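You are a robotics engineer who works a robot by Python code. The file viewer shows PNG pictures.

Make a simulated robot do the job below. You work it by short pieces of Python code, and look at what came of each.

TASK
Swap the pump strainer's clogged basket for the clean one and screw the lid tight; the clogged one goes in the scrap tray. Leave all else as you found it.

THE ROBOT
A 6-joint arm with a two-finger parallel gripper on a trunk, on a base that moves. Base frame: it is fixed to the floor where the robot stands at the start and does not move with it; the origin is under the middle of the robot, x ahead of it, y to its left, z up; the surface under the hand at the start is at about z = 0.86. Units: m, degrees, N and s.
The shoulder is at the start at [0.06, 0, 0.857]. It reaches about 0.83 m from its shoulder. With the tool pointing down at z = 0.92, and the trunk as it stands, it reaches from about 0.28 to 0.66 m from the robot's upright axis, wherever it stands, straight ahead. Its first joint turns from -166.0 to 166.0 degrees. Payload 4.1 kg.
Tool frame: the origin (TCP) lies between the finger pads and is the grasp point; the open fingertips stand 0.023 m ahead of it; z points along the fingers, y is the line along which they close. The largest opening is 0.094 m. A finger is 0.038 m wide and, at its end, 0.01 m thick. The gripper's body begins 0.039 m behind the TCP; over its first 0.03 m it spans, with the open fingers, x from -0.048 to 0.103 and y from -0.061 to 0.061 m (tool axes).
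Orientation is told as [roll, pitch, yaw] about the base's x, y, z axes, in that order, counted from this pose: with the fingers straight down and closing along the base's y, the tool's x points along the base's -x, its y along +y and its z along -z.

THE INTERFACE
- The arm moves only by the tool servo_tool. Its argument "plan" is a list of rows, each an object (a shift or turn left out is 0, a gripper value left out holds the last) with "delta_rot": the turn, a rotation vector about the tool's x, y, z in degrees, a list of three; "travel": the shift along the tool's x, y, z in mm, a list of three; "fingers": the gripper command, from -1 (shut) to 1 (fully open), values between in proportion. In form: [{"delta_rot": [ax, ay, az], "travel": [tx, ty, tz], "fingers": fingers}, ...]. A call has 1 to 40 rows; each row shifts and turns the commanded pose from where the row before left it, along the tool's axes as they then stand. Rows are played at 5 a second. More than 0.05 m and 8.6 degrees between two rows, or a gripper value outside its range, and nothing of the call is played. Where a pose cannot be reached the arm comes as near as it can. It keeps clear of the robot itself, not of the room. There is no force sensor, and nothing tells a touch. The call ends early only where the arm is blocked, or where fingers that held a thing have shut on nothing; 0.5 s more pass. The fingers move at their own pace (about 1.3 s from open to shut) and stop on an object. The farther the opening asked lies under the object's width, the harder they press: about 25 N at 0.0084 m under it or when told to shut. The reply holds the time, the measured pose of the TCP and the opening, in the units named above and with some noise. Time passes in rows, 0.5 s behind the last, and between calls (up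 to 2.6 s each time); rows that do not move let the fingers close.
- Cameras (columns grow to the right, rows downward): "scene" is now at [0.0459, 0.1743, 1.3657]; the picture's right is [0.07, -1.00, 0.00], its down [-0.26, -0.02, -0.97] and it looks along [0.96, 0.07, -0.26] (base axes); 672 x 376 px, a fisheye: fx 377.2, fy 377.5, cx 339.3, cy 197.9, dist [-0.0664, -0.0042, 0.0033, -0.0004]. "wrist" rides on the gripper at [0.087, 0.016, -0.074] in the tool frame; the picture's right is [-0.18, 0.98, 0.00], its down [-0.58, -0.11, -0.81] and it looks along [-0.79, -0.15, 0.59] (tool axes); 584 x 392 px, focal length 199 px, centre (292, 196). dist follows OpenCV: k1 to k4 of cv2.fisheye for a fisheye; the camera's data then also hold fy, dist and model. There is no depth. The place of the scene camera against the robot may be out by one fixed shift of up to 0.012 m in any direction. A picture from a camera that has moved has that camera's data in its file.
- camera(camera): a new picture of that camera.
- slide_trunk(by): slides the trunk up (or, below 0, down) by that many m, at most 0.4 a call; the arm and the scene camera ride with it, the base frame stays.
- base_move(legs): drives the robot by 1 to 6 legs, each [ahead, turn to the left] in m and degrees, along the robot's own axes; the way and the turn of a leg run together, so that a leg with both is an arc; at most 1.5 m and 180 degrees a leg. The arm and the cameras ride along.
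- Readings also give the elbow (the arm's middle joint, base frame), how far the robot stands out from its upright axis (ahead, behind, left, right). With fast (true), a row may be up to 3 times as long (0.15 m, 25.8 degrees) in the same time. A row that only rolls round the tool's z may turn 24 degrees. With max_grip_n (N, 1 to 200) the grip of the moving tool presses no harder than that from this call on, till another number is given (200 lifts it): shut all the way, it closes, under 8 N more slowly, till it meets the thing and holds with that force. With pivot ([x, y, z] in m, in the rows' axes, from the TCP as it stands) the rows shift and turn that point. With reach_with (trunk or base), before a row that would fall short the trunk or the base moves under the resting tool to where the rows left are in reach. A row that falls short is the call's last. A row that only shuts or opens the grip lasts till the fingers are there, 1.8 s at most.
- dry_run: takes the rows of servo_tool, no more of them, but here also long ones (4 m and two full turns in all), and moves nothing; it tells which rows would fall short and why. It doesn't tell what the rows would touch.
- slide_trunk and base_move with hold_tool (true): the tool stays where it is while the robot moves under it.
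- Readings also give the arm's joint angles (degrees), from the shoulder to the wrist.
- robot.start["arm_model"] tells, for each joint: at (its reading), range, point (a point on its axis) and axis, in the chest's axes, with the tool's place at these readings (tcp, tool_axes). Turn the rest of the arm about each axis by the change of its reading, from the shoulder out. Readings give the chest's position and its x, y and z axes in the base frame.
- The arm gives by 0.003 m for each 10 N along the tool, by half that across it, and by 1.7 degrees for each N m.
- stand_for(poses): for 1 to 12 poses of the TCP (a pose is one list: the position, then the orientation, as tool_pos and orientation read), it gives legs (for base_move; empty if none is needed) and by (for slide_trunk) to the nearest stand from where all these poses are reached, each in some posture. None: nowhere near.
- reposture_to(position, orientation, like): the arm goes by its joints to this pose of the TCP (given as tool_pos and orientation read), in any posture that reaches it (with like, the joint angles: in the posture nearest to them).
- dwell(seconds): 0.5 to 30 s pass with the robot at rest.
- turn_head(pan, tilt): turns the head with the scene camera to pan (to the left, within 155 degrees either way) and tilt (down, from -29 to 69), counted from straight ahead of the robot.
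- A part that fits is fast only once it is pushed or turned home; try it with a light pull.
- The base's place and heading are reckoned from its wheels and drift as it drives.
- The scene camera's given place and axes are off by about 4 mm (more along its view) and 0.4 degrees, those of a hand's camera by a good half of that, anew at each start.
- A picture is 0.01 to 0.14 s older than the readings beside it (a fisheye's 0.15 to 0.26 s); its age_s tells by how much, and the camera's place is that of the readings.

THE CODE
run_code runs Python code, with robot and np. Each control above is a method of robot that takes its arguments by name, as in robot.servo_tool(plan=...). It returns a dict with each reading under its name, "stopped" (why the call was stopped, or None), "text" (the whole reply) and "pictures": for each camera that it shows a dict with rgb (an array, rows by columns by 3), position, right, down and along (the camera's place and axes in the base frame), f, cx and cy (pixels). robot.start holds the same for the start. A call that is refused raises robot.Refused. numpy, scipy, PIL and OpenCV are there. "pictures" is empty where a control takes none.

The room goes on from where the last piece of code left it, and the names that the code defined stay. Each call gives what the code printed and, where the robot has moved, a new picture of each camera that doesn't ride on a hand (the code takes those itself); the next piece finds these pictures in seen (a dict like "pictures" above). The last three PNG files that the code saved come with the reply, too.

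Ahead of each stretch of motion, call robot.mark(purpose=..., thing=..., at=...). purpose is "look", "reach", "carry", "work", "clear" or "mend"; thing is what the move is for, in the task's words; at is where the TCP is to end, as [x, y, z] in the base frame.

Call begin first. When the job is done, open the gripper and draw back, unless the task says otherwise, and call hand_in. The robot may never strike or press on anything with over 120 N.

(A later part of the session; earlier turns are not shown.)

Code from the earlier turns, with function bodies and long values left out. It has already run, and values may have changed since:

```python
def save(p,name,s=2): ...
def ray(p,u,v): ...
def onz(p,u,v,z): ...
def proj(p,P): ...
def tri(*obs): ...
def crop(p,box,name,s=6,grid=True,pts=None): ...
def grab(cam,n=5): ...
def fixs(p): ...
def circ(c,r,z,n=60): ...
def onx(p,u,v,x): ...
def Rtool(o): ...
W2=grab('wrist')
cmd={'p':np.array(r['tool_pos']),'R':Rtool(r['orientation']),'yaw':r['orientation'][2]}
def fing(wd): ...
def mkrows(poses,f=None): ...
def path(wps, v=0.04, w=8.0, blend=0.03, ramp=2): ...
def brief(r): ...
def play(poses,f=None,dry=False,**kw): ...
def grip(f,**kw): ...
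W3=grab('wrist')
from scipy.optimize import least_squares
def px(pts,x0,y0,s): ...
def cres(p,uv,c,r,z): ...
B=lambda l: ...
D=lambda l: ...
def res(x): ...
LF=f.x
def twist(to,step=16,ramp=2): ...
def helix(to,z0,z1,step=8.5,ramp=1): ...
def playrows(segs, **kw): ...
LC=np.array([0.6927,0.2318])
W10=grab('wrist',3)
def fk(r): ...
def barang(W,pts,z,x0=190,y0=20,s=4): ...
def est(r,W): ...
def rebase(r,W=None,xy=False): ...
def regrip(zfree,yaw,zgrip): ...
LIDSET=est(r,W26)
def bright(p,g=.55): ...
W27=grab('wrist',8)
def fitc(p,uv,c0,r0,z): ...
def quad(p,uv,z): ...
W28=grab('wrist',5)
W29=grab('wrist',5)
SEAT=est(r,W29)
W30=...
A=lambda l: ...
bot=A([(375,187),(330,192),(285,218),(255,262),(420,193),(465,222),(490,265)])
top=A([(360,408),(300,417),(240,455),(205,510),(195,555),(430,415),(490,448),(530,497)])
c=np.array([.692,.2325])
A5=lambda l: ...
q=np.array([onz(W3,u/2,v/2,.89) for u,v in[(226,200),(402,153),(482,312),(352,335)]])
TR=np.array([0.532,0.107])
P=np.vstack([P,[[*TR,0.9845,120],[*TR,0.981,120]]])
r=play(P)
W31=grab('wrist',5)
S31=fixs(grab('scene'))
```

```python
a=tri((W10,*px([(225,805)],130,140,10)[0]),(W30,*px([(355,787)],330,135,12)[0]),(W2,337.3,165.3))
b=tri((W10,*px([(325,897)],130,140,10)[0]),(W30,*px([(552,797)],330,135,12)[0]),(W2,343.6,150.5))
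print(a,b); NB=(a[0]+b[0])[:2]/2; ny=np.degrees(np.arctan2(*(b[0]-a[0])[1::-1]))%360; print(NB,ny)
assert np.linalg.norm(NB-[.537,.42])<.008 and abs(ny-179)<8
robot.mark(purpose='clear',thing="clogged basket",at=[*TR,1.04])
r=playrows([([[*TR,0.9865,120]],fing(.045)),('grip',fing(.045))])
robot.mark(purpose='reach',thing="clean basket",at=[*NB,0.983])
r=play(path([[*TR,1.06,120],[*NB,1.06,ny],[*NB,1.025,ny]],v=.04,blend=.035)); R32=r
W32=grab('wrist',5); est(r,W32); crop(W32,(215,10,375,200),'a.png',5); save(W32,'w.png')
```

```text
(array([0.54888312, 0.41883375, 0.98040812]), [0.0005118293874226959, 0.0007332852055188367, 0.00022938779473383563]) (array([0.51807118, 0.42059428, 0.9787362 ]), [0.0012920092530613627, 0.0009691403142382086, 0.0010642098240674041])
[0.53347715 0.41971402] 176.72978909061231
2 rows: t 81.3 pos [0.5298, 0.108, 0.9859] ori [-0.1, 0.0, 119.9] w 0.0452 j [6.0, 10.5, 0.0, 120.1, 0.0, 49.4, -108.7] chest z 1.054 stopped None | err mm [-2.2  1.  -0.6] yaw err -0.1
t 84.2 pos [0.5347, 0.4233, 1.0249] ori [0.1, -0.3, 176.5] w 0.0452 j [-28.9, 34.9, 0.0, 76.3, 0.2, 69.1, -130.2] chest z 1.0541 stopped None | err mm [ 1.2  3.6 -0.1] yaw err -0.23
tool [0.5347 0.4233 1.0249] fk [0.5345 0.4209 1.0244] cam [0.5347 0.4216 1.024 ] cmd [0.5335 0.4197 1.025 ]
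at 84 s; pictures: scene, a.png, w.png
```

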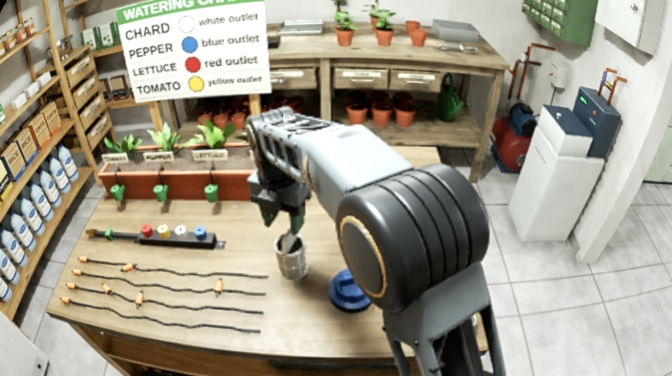

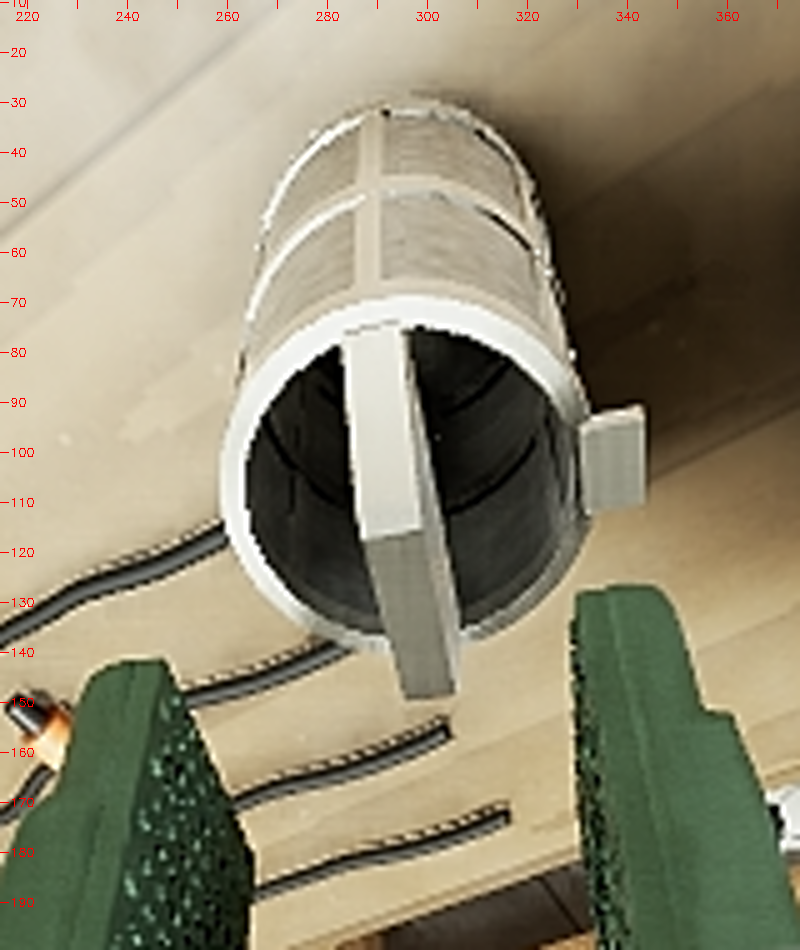

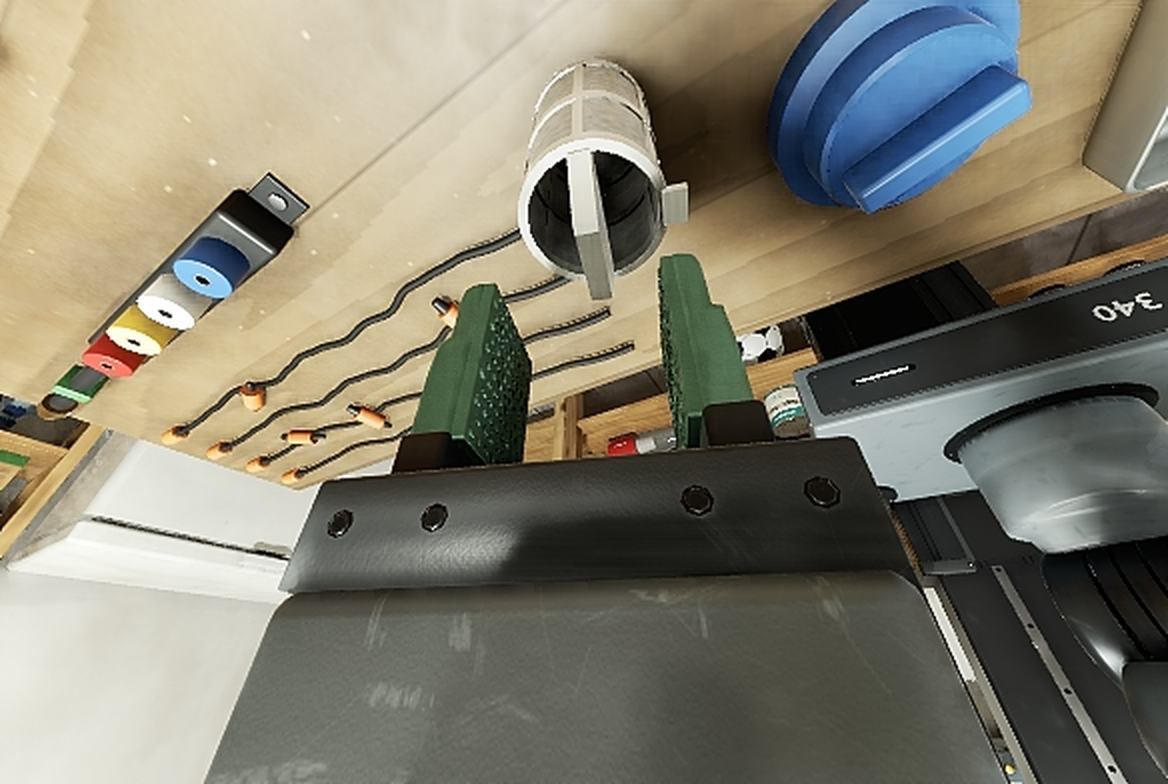

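```python
A=lambda l:px(l,215,10,5)
rim=A([(400,294),(330,308),(270,355),(232,420),(220,490),(235,560),(280,620),(350,651),(490,632),(550,590),(585,530),(575,405),(530,345),(470,305)])
bot=A([(410,93),(350,108),(295,155),(265,215),(470,108),(515,155)])
for n,uv,rr,z in(('rim',rim,.029,.948),('bot',bot,.030,.865)):
    f=least_squares(lambda x:cres(W32,uv,x[:2],rr,x[2]),[*NB,z],x_scale=.001,diff_step=1e-5); print(n,rr,f.x.round(4),np.std(f.fun).round(2))
for z in(.977,.980): quad(W32,A([(364,540),(425,531),(456,694),(403,700)]),z)
quad(W29,A5([(403,562),(474,555),(510,709),(448,714)]),1.002)
quad(W28,A5([(396,563),(471,555),(508,708),(445,714)]),1.002)
```

```text
rim 0.029 [0.5371 0.4183 0.9539] 0.67
bot 0.03 [0.5345 0.4179 0.8616] 0.32
0.977 c [0.5322 0.4184 0.977 ] w 0.0083 0.0084 l 0.0284 dir 177.3
0.98 c [0.5344 0.4179 0.98  ] w 0.0081 0.0081 l 0.0277 dir 177.3
1.002 c [0.6922 0.232  1.002 ] w 0.0077 0.0081 l 0.0275 dir 106.7
1.002 c [0.6921 0.2319 1.002 ] w 0.0081 0.0082 l 0.0271 dir 106.7
at 84 s; pictures: none, as the robot has not moved
```

```python
cmd['p']=np.array([0.5346,0.4215,1.0245]); NB=np.array([0.5344,0.4181])
r=play(path([[*NB,0.9825,178]],v=.02),fing(.028)); R33=r
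W33=grab('wrist',5); est(r,W33); crop(W33,(200,30,380,245),'a.png',5)
```

```text
t 85.4 pos [0.5336, 0.4173, 0.9834] ori [0.1, 0.0, 177.9] w 0.0285 j [-28.7, 36.6, 0.0, 80.7, 0.0, 62.7, -131.9] chest z 1.0541 stopped None | err mm [-0.8 -0.8  0.9] yaw err -0.1
tool [0.5336 0.4173 0.9834] fk [0.5339 0.4168 0.9838] cam [0.5347 0.4173 0.9827] cmd [0.5344 0.4181 0.9825]
at 85 s; pictures: scene, a.png
```

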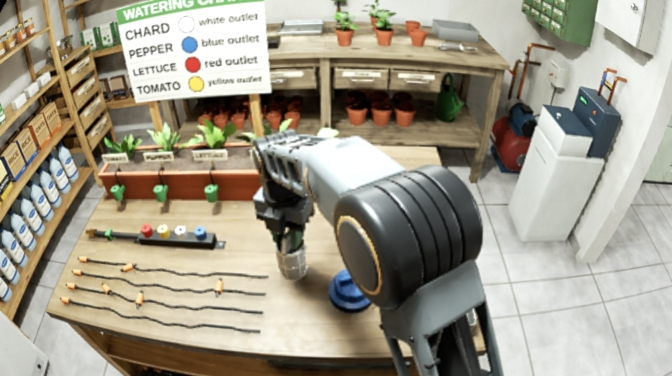

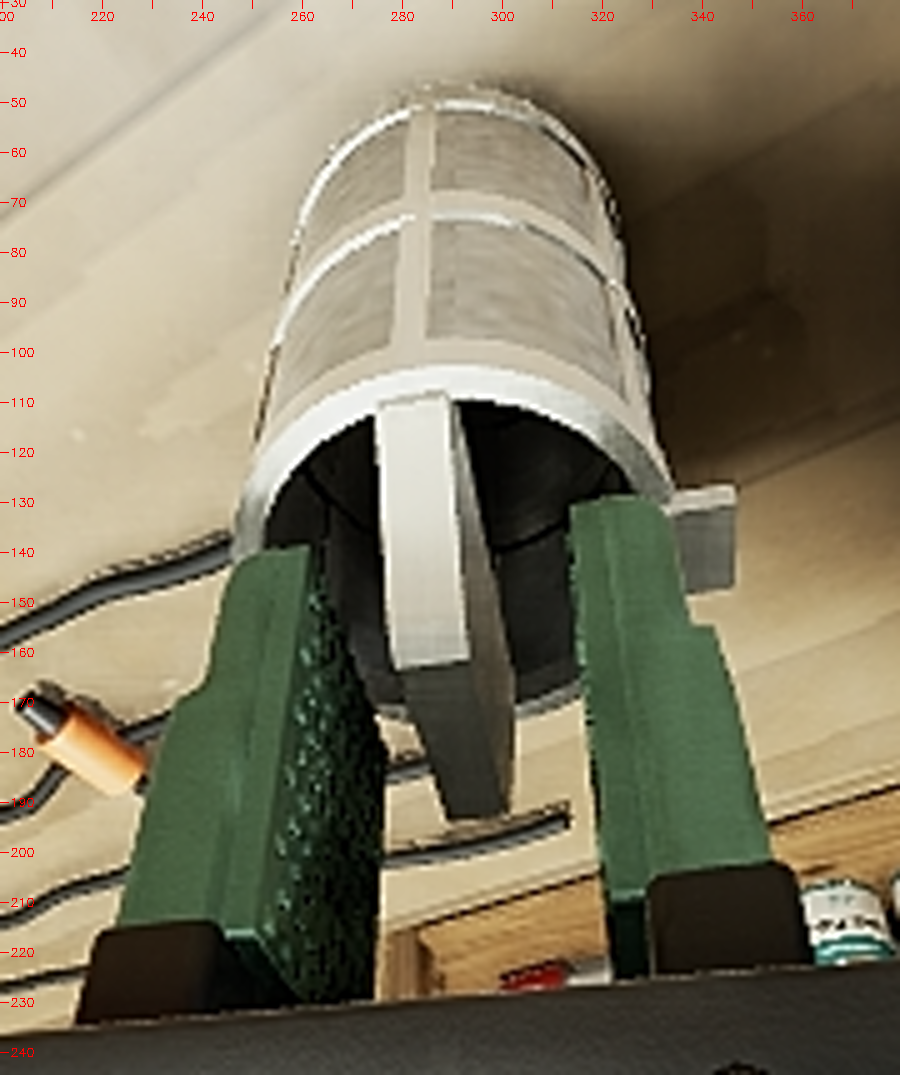

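```python
r=grip(-1); R34=r
HC=np.array([0.6925,0.2318])
if not r['stopped'] and 0.004<r['gripper_width']<0.01:
    robot.mark(purpose='carry',thing="clean basket",at=[*HC,1.004])
    r=play(path([[*NB,1.13,178],[0.655,0.276,1.13,116],[*HC,1.126,107],[*HC,1.109,107]],v=.035,blend=.06,ramp=2)); R35=r
    W35=grab('wrist',5); est(r,W35); crop(bright(W35,.7),(230,0,360,200),'a.png',5); crop(bright(W30,.7),(230,0,360,200),'b.png',5)
    S35=fixs(grab('scene')); crop(S35,(355,135,445,265),'c.png',8)
```

```text
t 86.4 pos [0.5334, 0.4175, 0.9833] ori [0.1, 0.0, 177.9] w 0.0071 j [-28.8, 36.7, 0.0, 80.7, 0.0, 62.7, -131.9] chest z 1.0541 stopped None | err mm [-1.  -0.6  0.8] yaw err -0.1
t 90.0 pos [0.6912, 0.2287, 1.1074] ori [0.1, 0.3, 106.8] w 0.0074 j [-2.9, 38.4, 0.0, 56.2, -0.2, 85.5, -86.5] chest z 1.0541 stopped None | err mm [-1.3 -3.1 -1.6] yaw err -0.2
tool [0.6912 0.2287 1.1074] fk [0.6917 0.2279 1.1083] cam [0.6925 0.2272 1.1074] cmd [0.6925 0.2318 1.109 ]
at 90 s; pictures: scene, a.png, b.png, c.png
```

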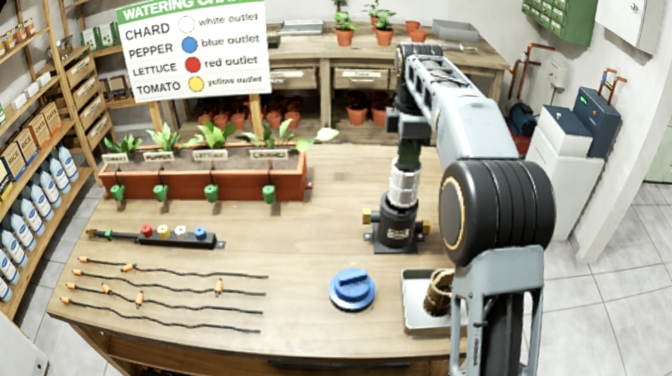

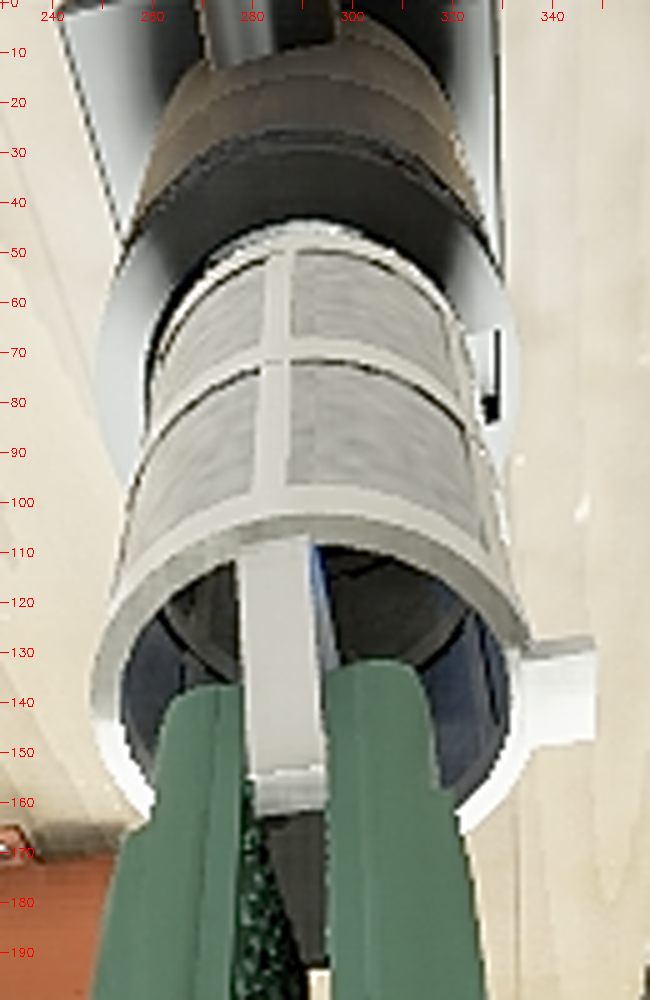

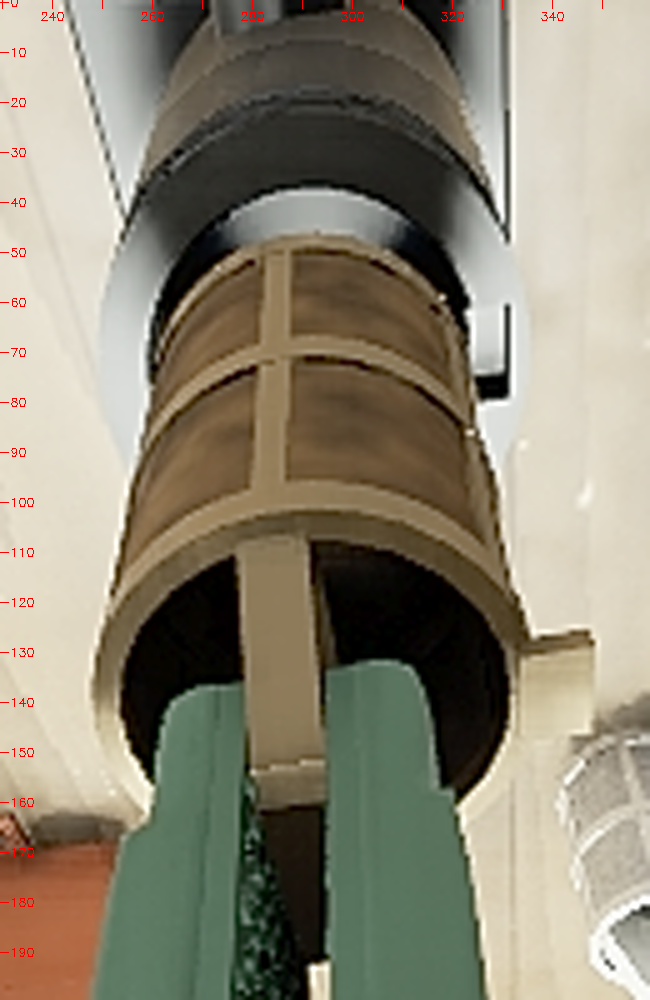

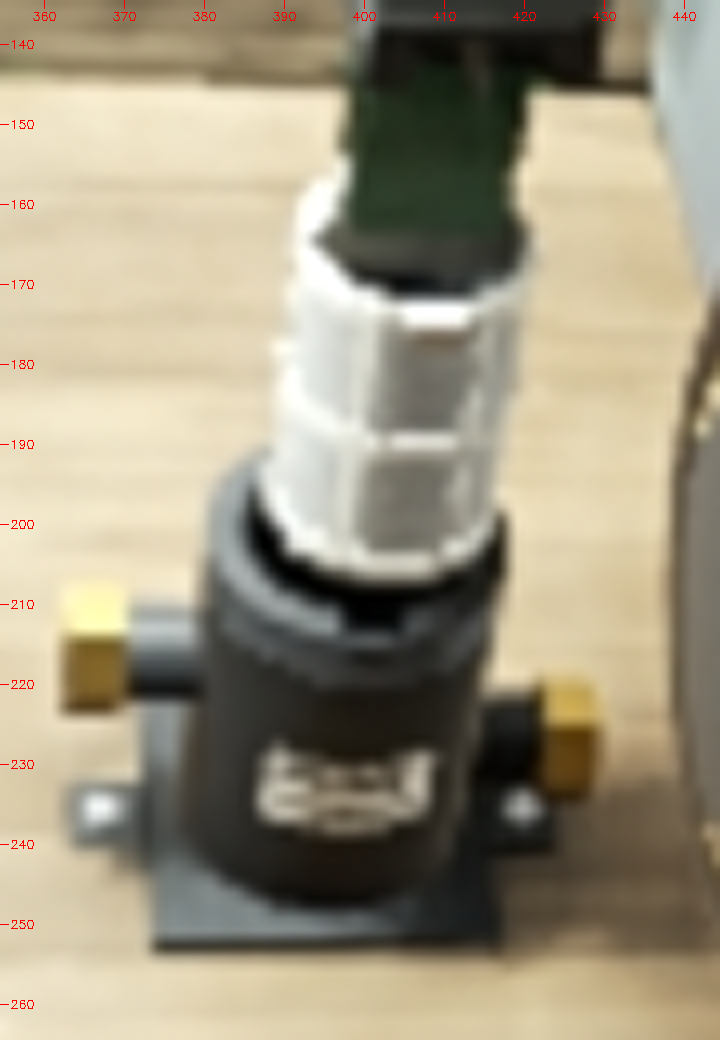

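```python
W35b=grab('wrist',5); print(W35['position'],W35b['position'],W30['position'])
A=lambda l:px(l,230,0,5)
o35=A([(95,380),(100,320),(118,265),(105,440),(122,475),(523,360),(515,305),(517,420)])
b35=A([(310,218),(250,232),(190,275),(152,330),(143,370),(370,228),(420,262)])
o30=A([(98,355),(103,295),(120,238),(108,420),(125,455),(530,335),(522,275),(523,400),(508,440)])
b30=A([(320,186),(250,201),(190,246),(155,300),(146,350),(380,196),(435,232),(465,285)])
k35=A([(310,235),(250,248),(195,287),(160,340),(370,243),(425,280),(458,325)])
k30=A([(315,233),(250,246),(195,284),(160,338),(370,240),(425,275),(458,322)])
for W,o,b,k,zt in((W35,o35,b35,k35,1.1077),(W30,o30,b30,k30,1.109)):
    print(fitc(W,o,HC,.041,.978),fitc(W,b,HC,.032,.978),fitc(W,k,HC,.03,zt-.120))
crop(bright(W35b,.7),(230,0,360,120),'a.png',8)
```

```text
[0.702  0.1396 1.1831] [0.702  0.1396 1.1831] [0.7025 0.1447 1.1839]
(array([0.6926, 0.2281, 0.041 ]), np.float64(0.15)) (array([0.6918, 0.2312, 0.0333]), np.float64(0.27)) (array([0.6918, 0.2282, 0.031 ]), np.float64(0.16))
(array([0.6917, 0.2305, 0.0409]), np.float64(0.19)) (array([0.691 , 0.2327, 0.0329]), np.float64(0.4)) (array([0.6913, 0.2342, 0.0311]), np.float64(0.22))
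at 90 s; pictures: a.png
```

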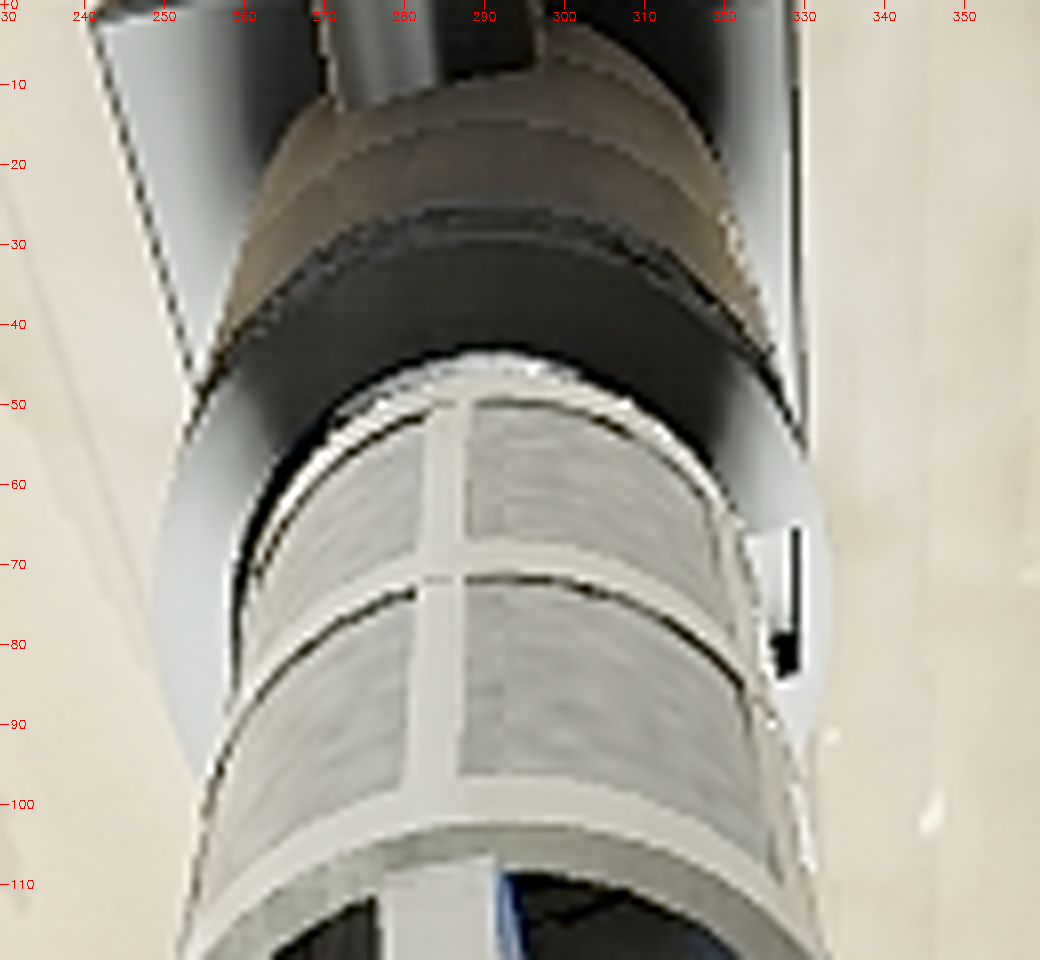

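```python
cmd['p']=np.array([0.6922,0.2288,1.1078])
r=play([[0.6922,0.2305,1.1065,107],[0.6922,0.2317,1.105,107]]); R36=r
W36=grab('wrist',5); e=est(r,W36); crop(bright(W36,.7),(230,0,360,120),'a.png',8,pts=np.vstack([circ(HC,.033,.978),circ(e,.031,e[2]-.120)]))
```

```text
t 90.8 pos [0.6918, 0.2327, 1.106] ori [0.2, 0.3, 106.8] w 0.0074 j [-3.3, 38.8, 0.0, 56.0, -0.2, 85.4, -86.1] chest z 1.0541 stopped None | err mm [-0.4  1.   1. ] yaw err -0.2
tool [0.6918 0.2327 1.106 ] fk [0.6916 0.2322 1.1055] cam [0.6925 0.2311 1.1049] cmd [0.6922 0.2317 1.105 ]
at 91 s; pictures: scene, a.png
```

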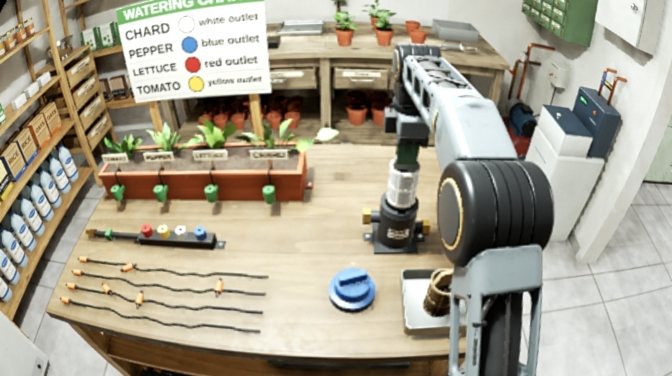

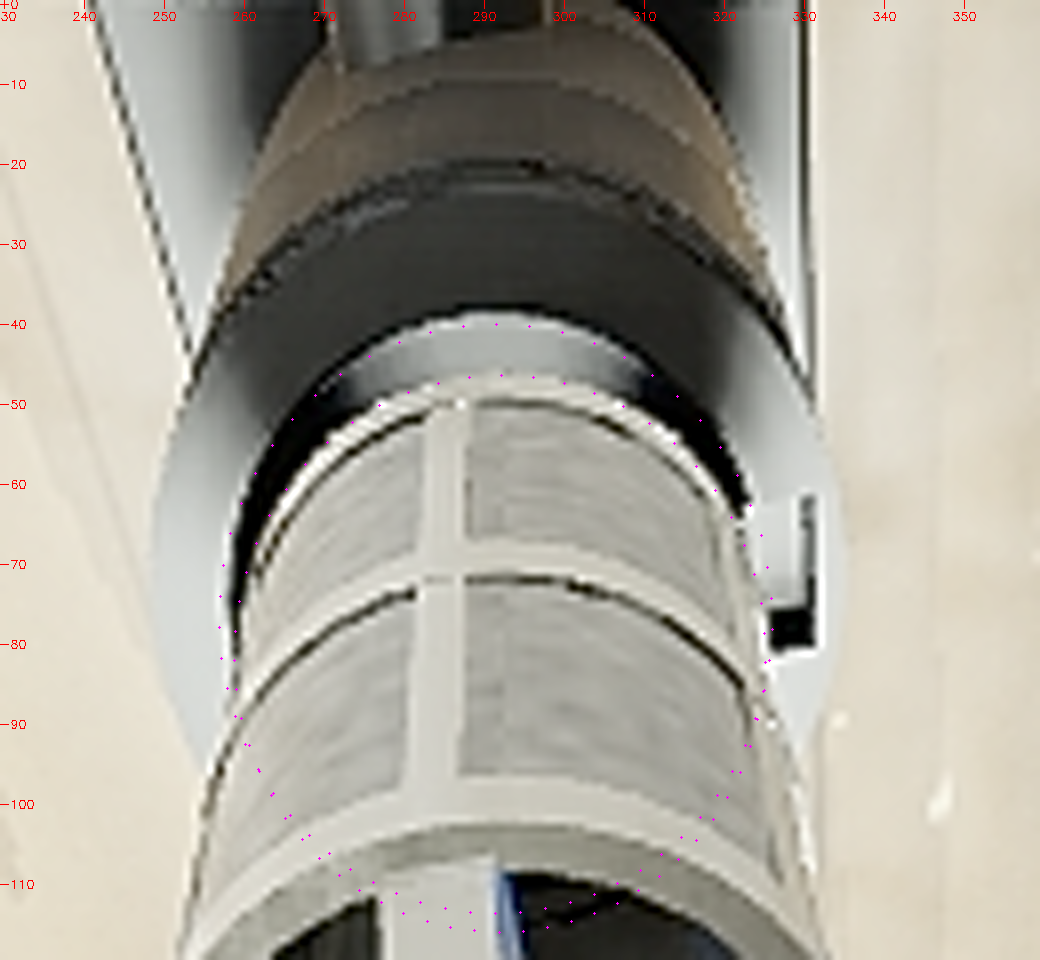

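```python
IC=np.array([0.6922,0.2311])
r=play([[*IC,z,107] for z in (1.101,1.097,1.093,1.089)]); R37=r
if not r['stopped'] and r['tool_pos'][2]<1.092:
    r=play(path([[*IC,1.017,107]],v=.015,ramp=2)); R38=r
W38=grab('wrist',5); e=est(r,W38); crop(bright(W38,.7),(200,50,380,245),'a.png',5)
```

```text
t 92.0 pos [0.6909, 0.232, 1.09] ori [0.0, 0.0, 106.9] w 0.0074 j [-3.2, 38.5, 0.0, 59.1, -0.1, 82.4, -86.2] chest z 1.0541 stopped None | err mm [-1.3  0.9  1. ] yaw err -0.1
t 93.7 pos [0.6905, 0.2319, 1.019] ori [0.1, 0.1, 106.9] w 0.0074 j [-3.3, 40.6, 0.0, 67.9, -0.2, 71.6, -86.1] chest z 1.0541 stopped None | err mm [-1.7  0.8  2. ] yaw err -0.1
tool [0.6905 0.2319 1.019 ] fk [0.6909 0.2317 1.018 ] cam [0.6905 0.2322 1.0172] cmd [0.6922 0.2311 1.017 ]
at 94 s; pictures: scene, a.png
```

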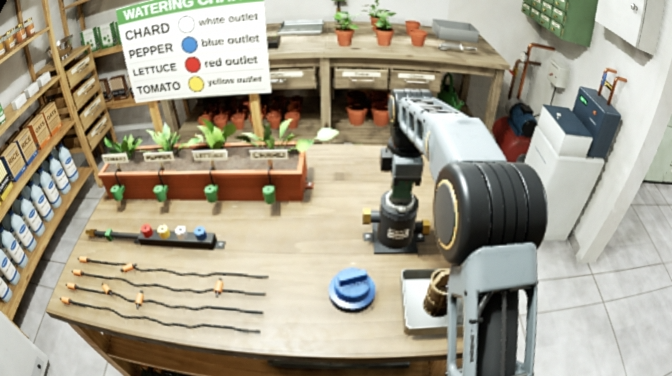

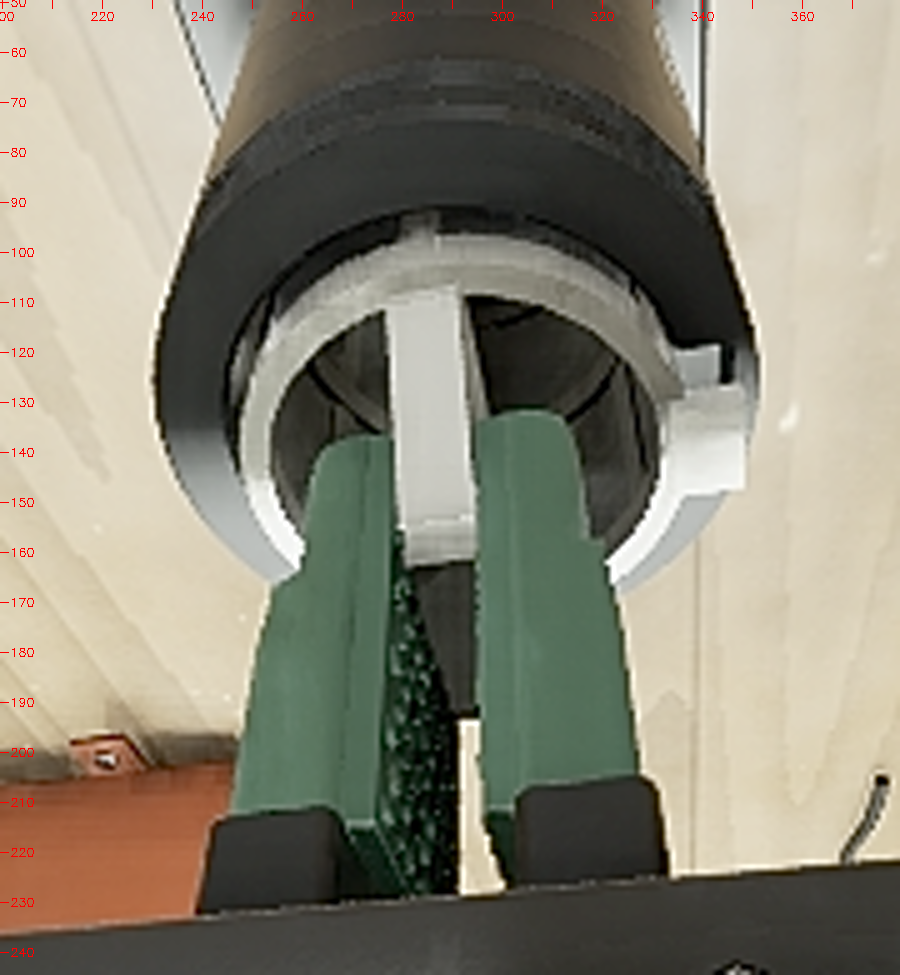

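```python
IC=np.array([0.6934,0.2312])
r=play([[*IC,z,107] for z in (1.014,1.010,1.006,1.003,1.0)]); R39=r
W39=grab('wrist',5); e=est(r,W39); print(SEAT); crop(bright(W39,.7),(200,50,380,245),'a.png',5)
```

```text
t 94.8 pos [0.6905, 0.2321, 1.0029] ori [0.1, 0.2, 106.8] w 0.0074 j [-3.2, 41.5, 0.0, 68.9, -0.2, 69.7, -86.2] chest z 1.0541 stopped None | err mm [-2.9  0.9  2.9] yaw err -0.2
tool [0.6905 0.2321 1.0029] fk [0.6919 0.2311 1.0034] cam [0.6915 0.2325 1.0027] cmd [0.6934 0.2312 1.    ]
[0.69150862 0.23183563 1.00476792]
at 95 s; pictures: scene, a.png
```

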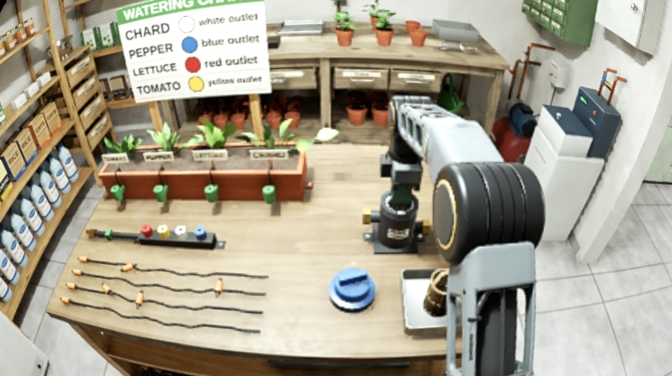

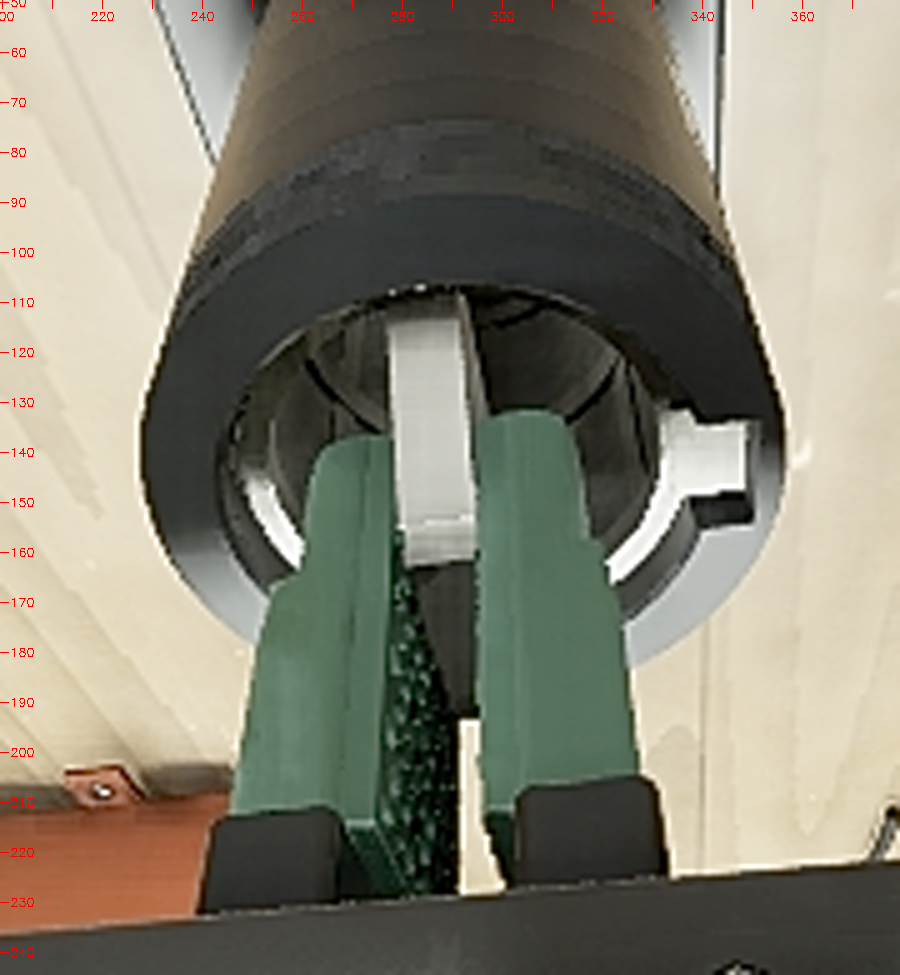

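```python
robot.mark(purpose='clear',thing="clean basket",at=[*IC,1.05])
r=playrows([([[*IC,1.002,107]],fing(.04)),('grip',fing(.04))])
W40=grab('wrist',5); e=est(r,W40); crop(bright(W40,.7),(200,50,380,245),'a.png',5)
cmd['p']=cmd['p']+[-0.0012,0.0005,0.001]
LP=LIDSET[:2].copy()
robot.mark(purpose='reach',thing="pump strainer's lid",at=[*LP,0.9315])
r=play(path([[0.6922,0.2317,1.065,107],[0.56,0.269,1.05,122],[*LP,0.99,125],[*LP,0.945,125]],v=.035,blend=.03,ramp=2)); R41=r
W41=grab('wrist',5); e=est(r,W41); crop(bright(W41,.7),(190,20,390,245),'b.png',4,pts=np.vstack([circ(LP,LF[2],LF[4]-.0988),circ(LP,LF[3],LF[7]-.0988)]))
```

```text
2 rows: t 95.9 pos [0.6915, 0.2313, 1.0042] ori [0.1, 0.2, 106.8] w 0.0403 j [-3.3, 41.4, 0.0, 68.9, -0.2, 69.8, -86.1] chest z 1.0541 stopped None | err mm [-1.9  0.1  2.2] yaw err -0.2
tool [0.6915 0.2313 1.0042] fk [0.6914 0.232  1.0044] cam [0.6914 0.2311 1.0041] cmd [0.6934 0.2312 1.002 ]
t 98.4 pos [0.5161, 0.2811, 0.9449] ori [0.1, 0.2, 124.6] w 0.0403 j [-17.8, 23.6, 0.0, 109.5, -0.2, 47.1, -89.3] chest z 1.0541 stopped None | err mm [ 0.6 -0.1 -0.1] yaw err -0.4
tool [0.5161 0.2811 0.9449] fk [0.5159 0.2805 0.9449] cam [0.5164 0.2804 0.945 ] cmd [0.5155 0.2812 0.945 ]
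at 98 s; pictures: scene, a.png, b.png
```

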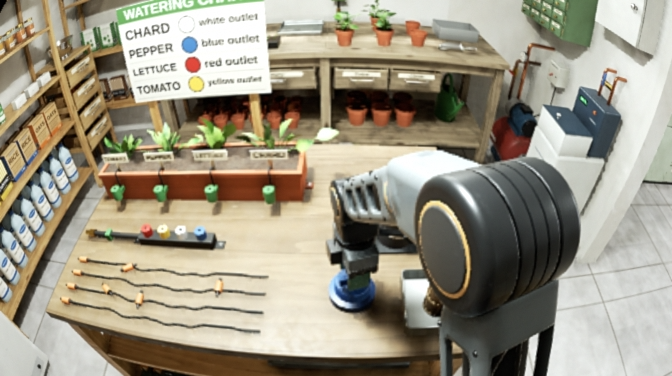

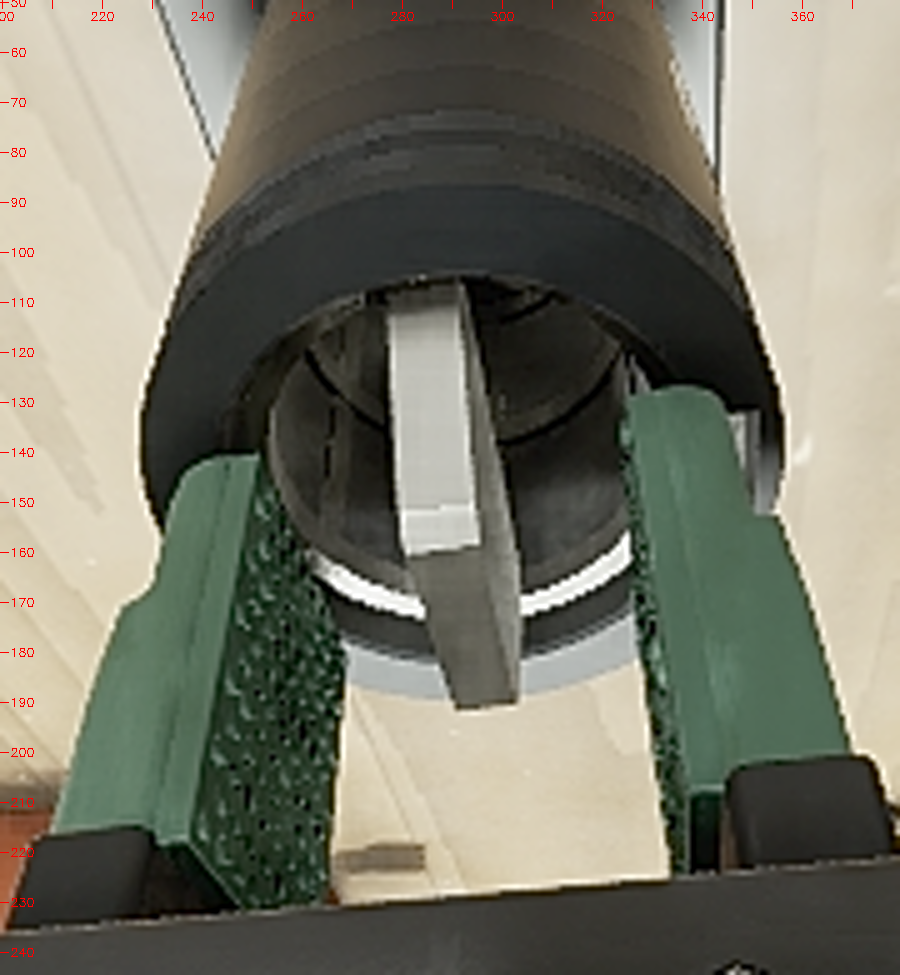

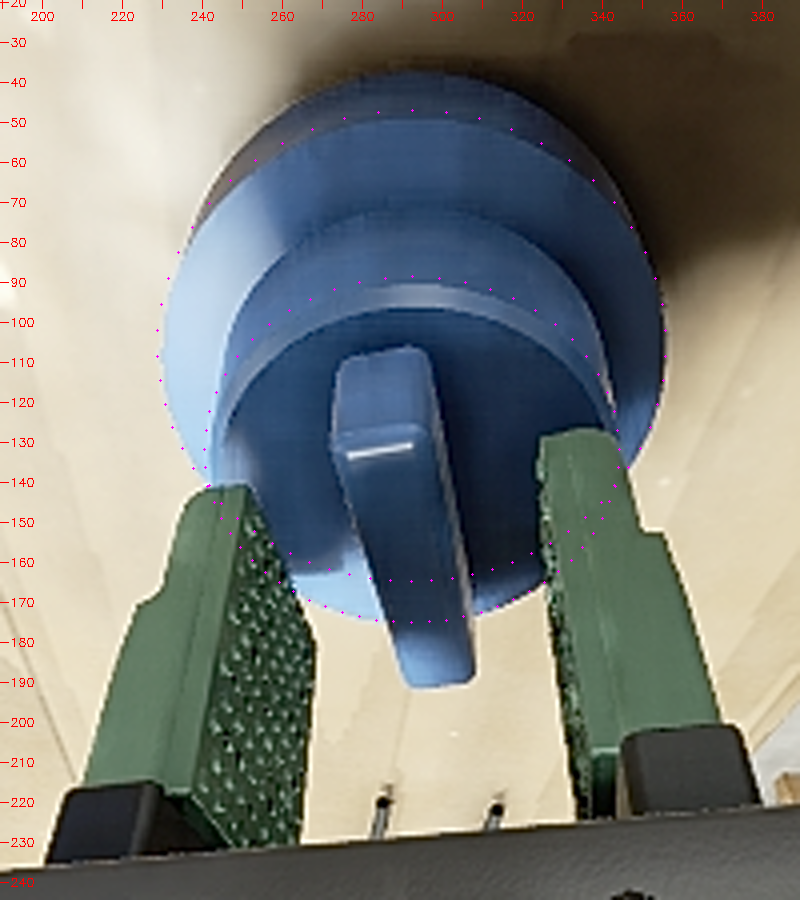

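```python
G=np.array([0.5146,0.2819])
r=playrows([([[*G,0.939,125.2],[*G,0.934,125.2],[*G,0.9313,125.2]],fing(.025)),('grip',-1)]); R42=r
W42=grab('wrist',3); e=est(r,W42); crop(bright(W42,.7),(190,0,390,245),'a.png',4)
if not r['stopped'] and 0.011<r['gripper_width']<0.015:
    robot.mark(purpose='carry',thing="pump strainer's lid",at=[*LC,1.042])
    r=play(path([[*G,1.105,135],[0.655,0.242,1.11,183],[*LC,1.10,189],[*LC,1.06,189]],v=.035,blend=.06,ramp=2)); R43=r
    W43=grab('wrist',3); e=est(r,W43); crop(bright(W43,.7),(190,0,390,245),'b.png',4)
    S43=fixs(grab('scene')); crop(S43,(355,150,445,265),'c.png',8)
```

```text
4 rows: t 100.0 pos [0.5138, 0.2815, 0.9318] ori [0.1, 0.2, 125.0] w 0.0139 j [-18.1, 24.9, 0.0, 110.2, -0.2, 44.9, -89.5] chest z 1.0541 stopped None | err mm [-0.8 -0.4  0.5] yaw err -0.2
tool [0.5138 0.2815 0.9318] fk [0.514  0.2821 0.932 ] cam [0.5153 0.2825 0.9319] cmd [0.5146 0.2819 0.9313]
t 103.4 pos [0.6913, 0.2312, 1.0609] ori [-0.1, -0.2, -171.3] w 0.0138 j [-3.0, 39.2, 0.0, 62.9, 0.2, 78.1, -168.3] chest z 1.0541 stopped None | err mm [-1.4 -0.6  0.9] yaw err -0.3
tool [0.6913 0.2312 1.0609] fk [0.6919 0.2304 1.0609] cam [0.6922 0.231  1.0598] cmd [0.6927 0.2318 1.06  ]
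at 103 s; pictures: scene, a.png, b.png, c.png
```

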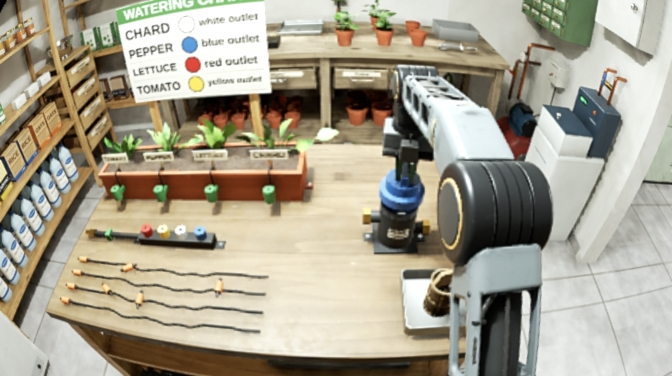

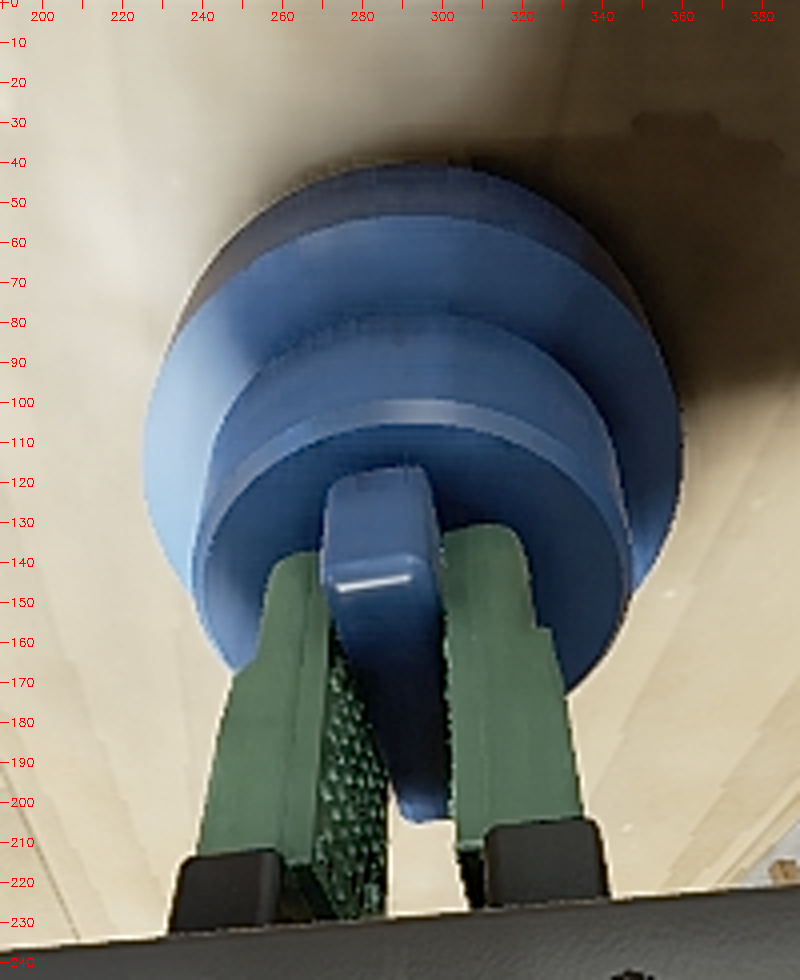

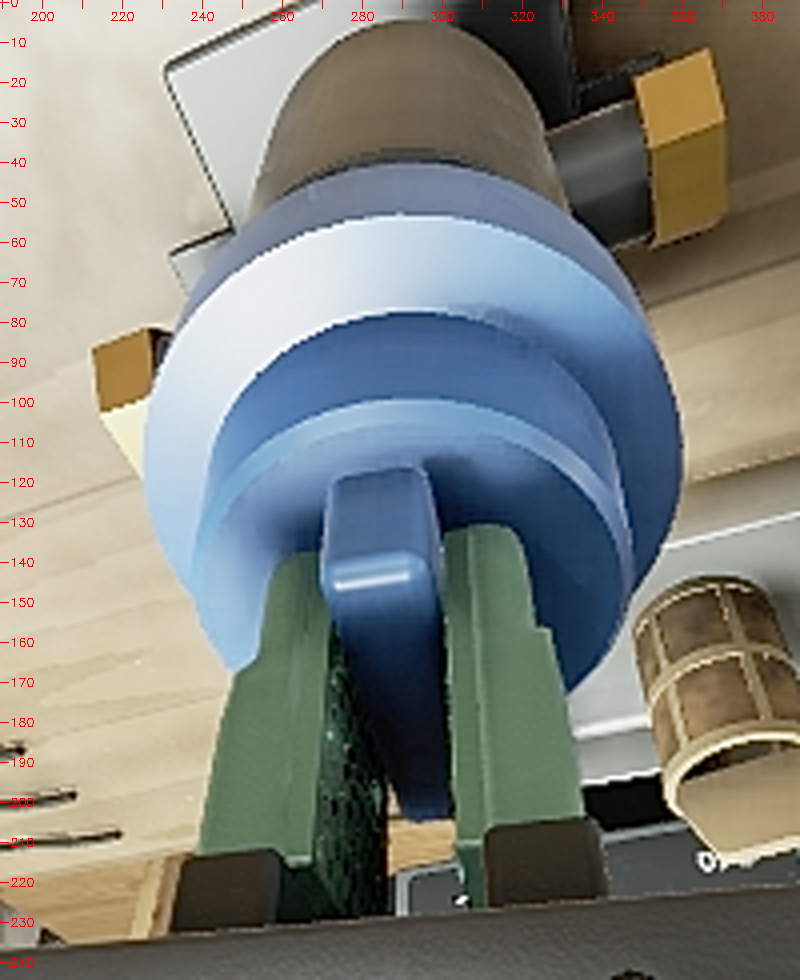

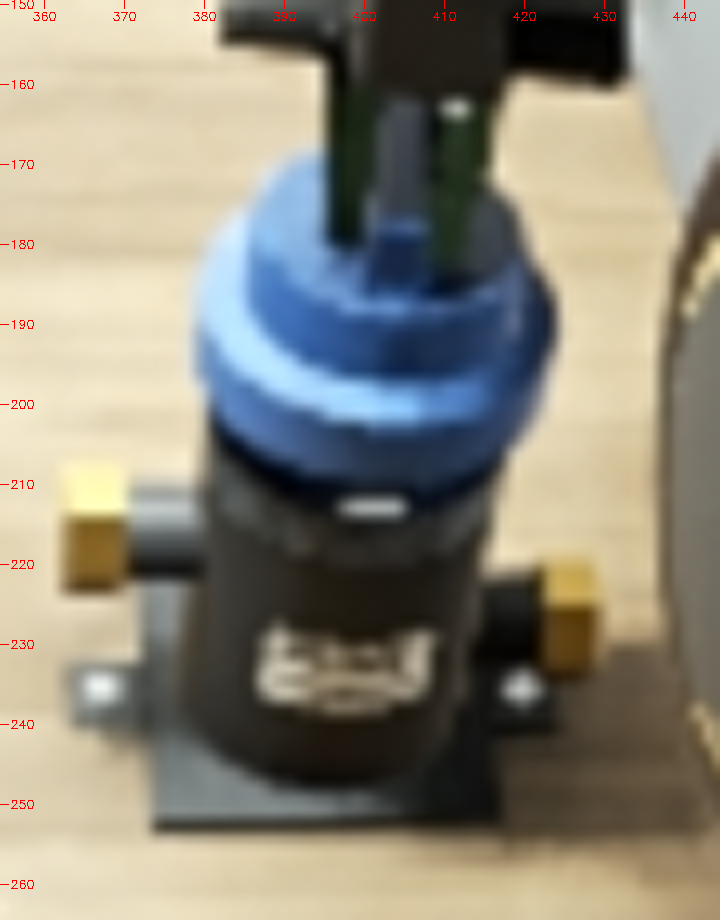

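```python
cmd['p']=np.array([0.6919,0.2310,1.0605]); LC=np.array([0.6925,0.2316])
def tcpxy(yaw,off=0.0013): return LC+off*np.array([np.cos(np.radians(yaw)),np.sin(np.radians(yaw))])
r=play([[*tcpxy(189),z,189] for z in (1.056,1.051,1.047,1.044,1.0415,1.0395)]); R44=r
W44=grab('wrist',3); e=est(r,W44); crop(bright(W44,.7),(190,0,390,245),'b.png',4)
S44=fixs(grab('scene')); crop(S44,(355,150,445,265),'c.png',8)
```

```text
t 104.8 pos [0.6911, 0.2313, 1.0431] ori [-0.1, -0.2, -171.4] w 0.0139 j [-3.2, 39.8, 0.0, 65.1, 0.1, 75.3, -168.1] chest z 1.0542 stopped None | err mm [-0.1 -0.1  3.6] yaw err -0.4
tool [0.6911 0.2313 1.0431] fk [0.6912 0.2313 1.0425] cam [0.6916 0.2316 1.0421] cmd [0.6912 0.2314 1.0395]
at 105 s; pictures: scene, b.png, c.png
```

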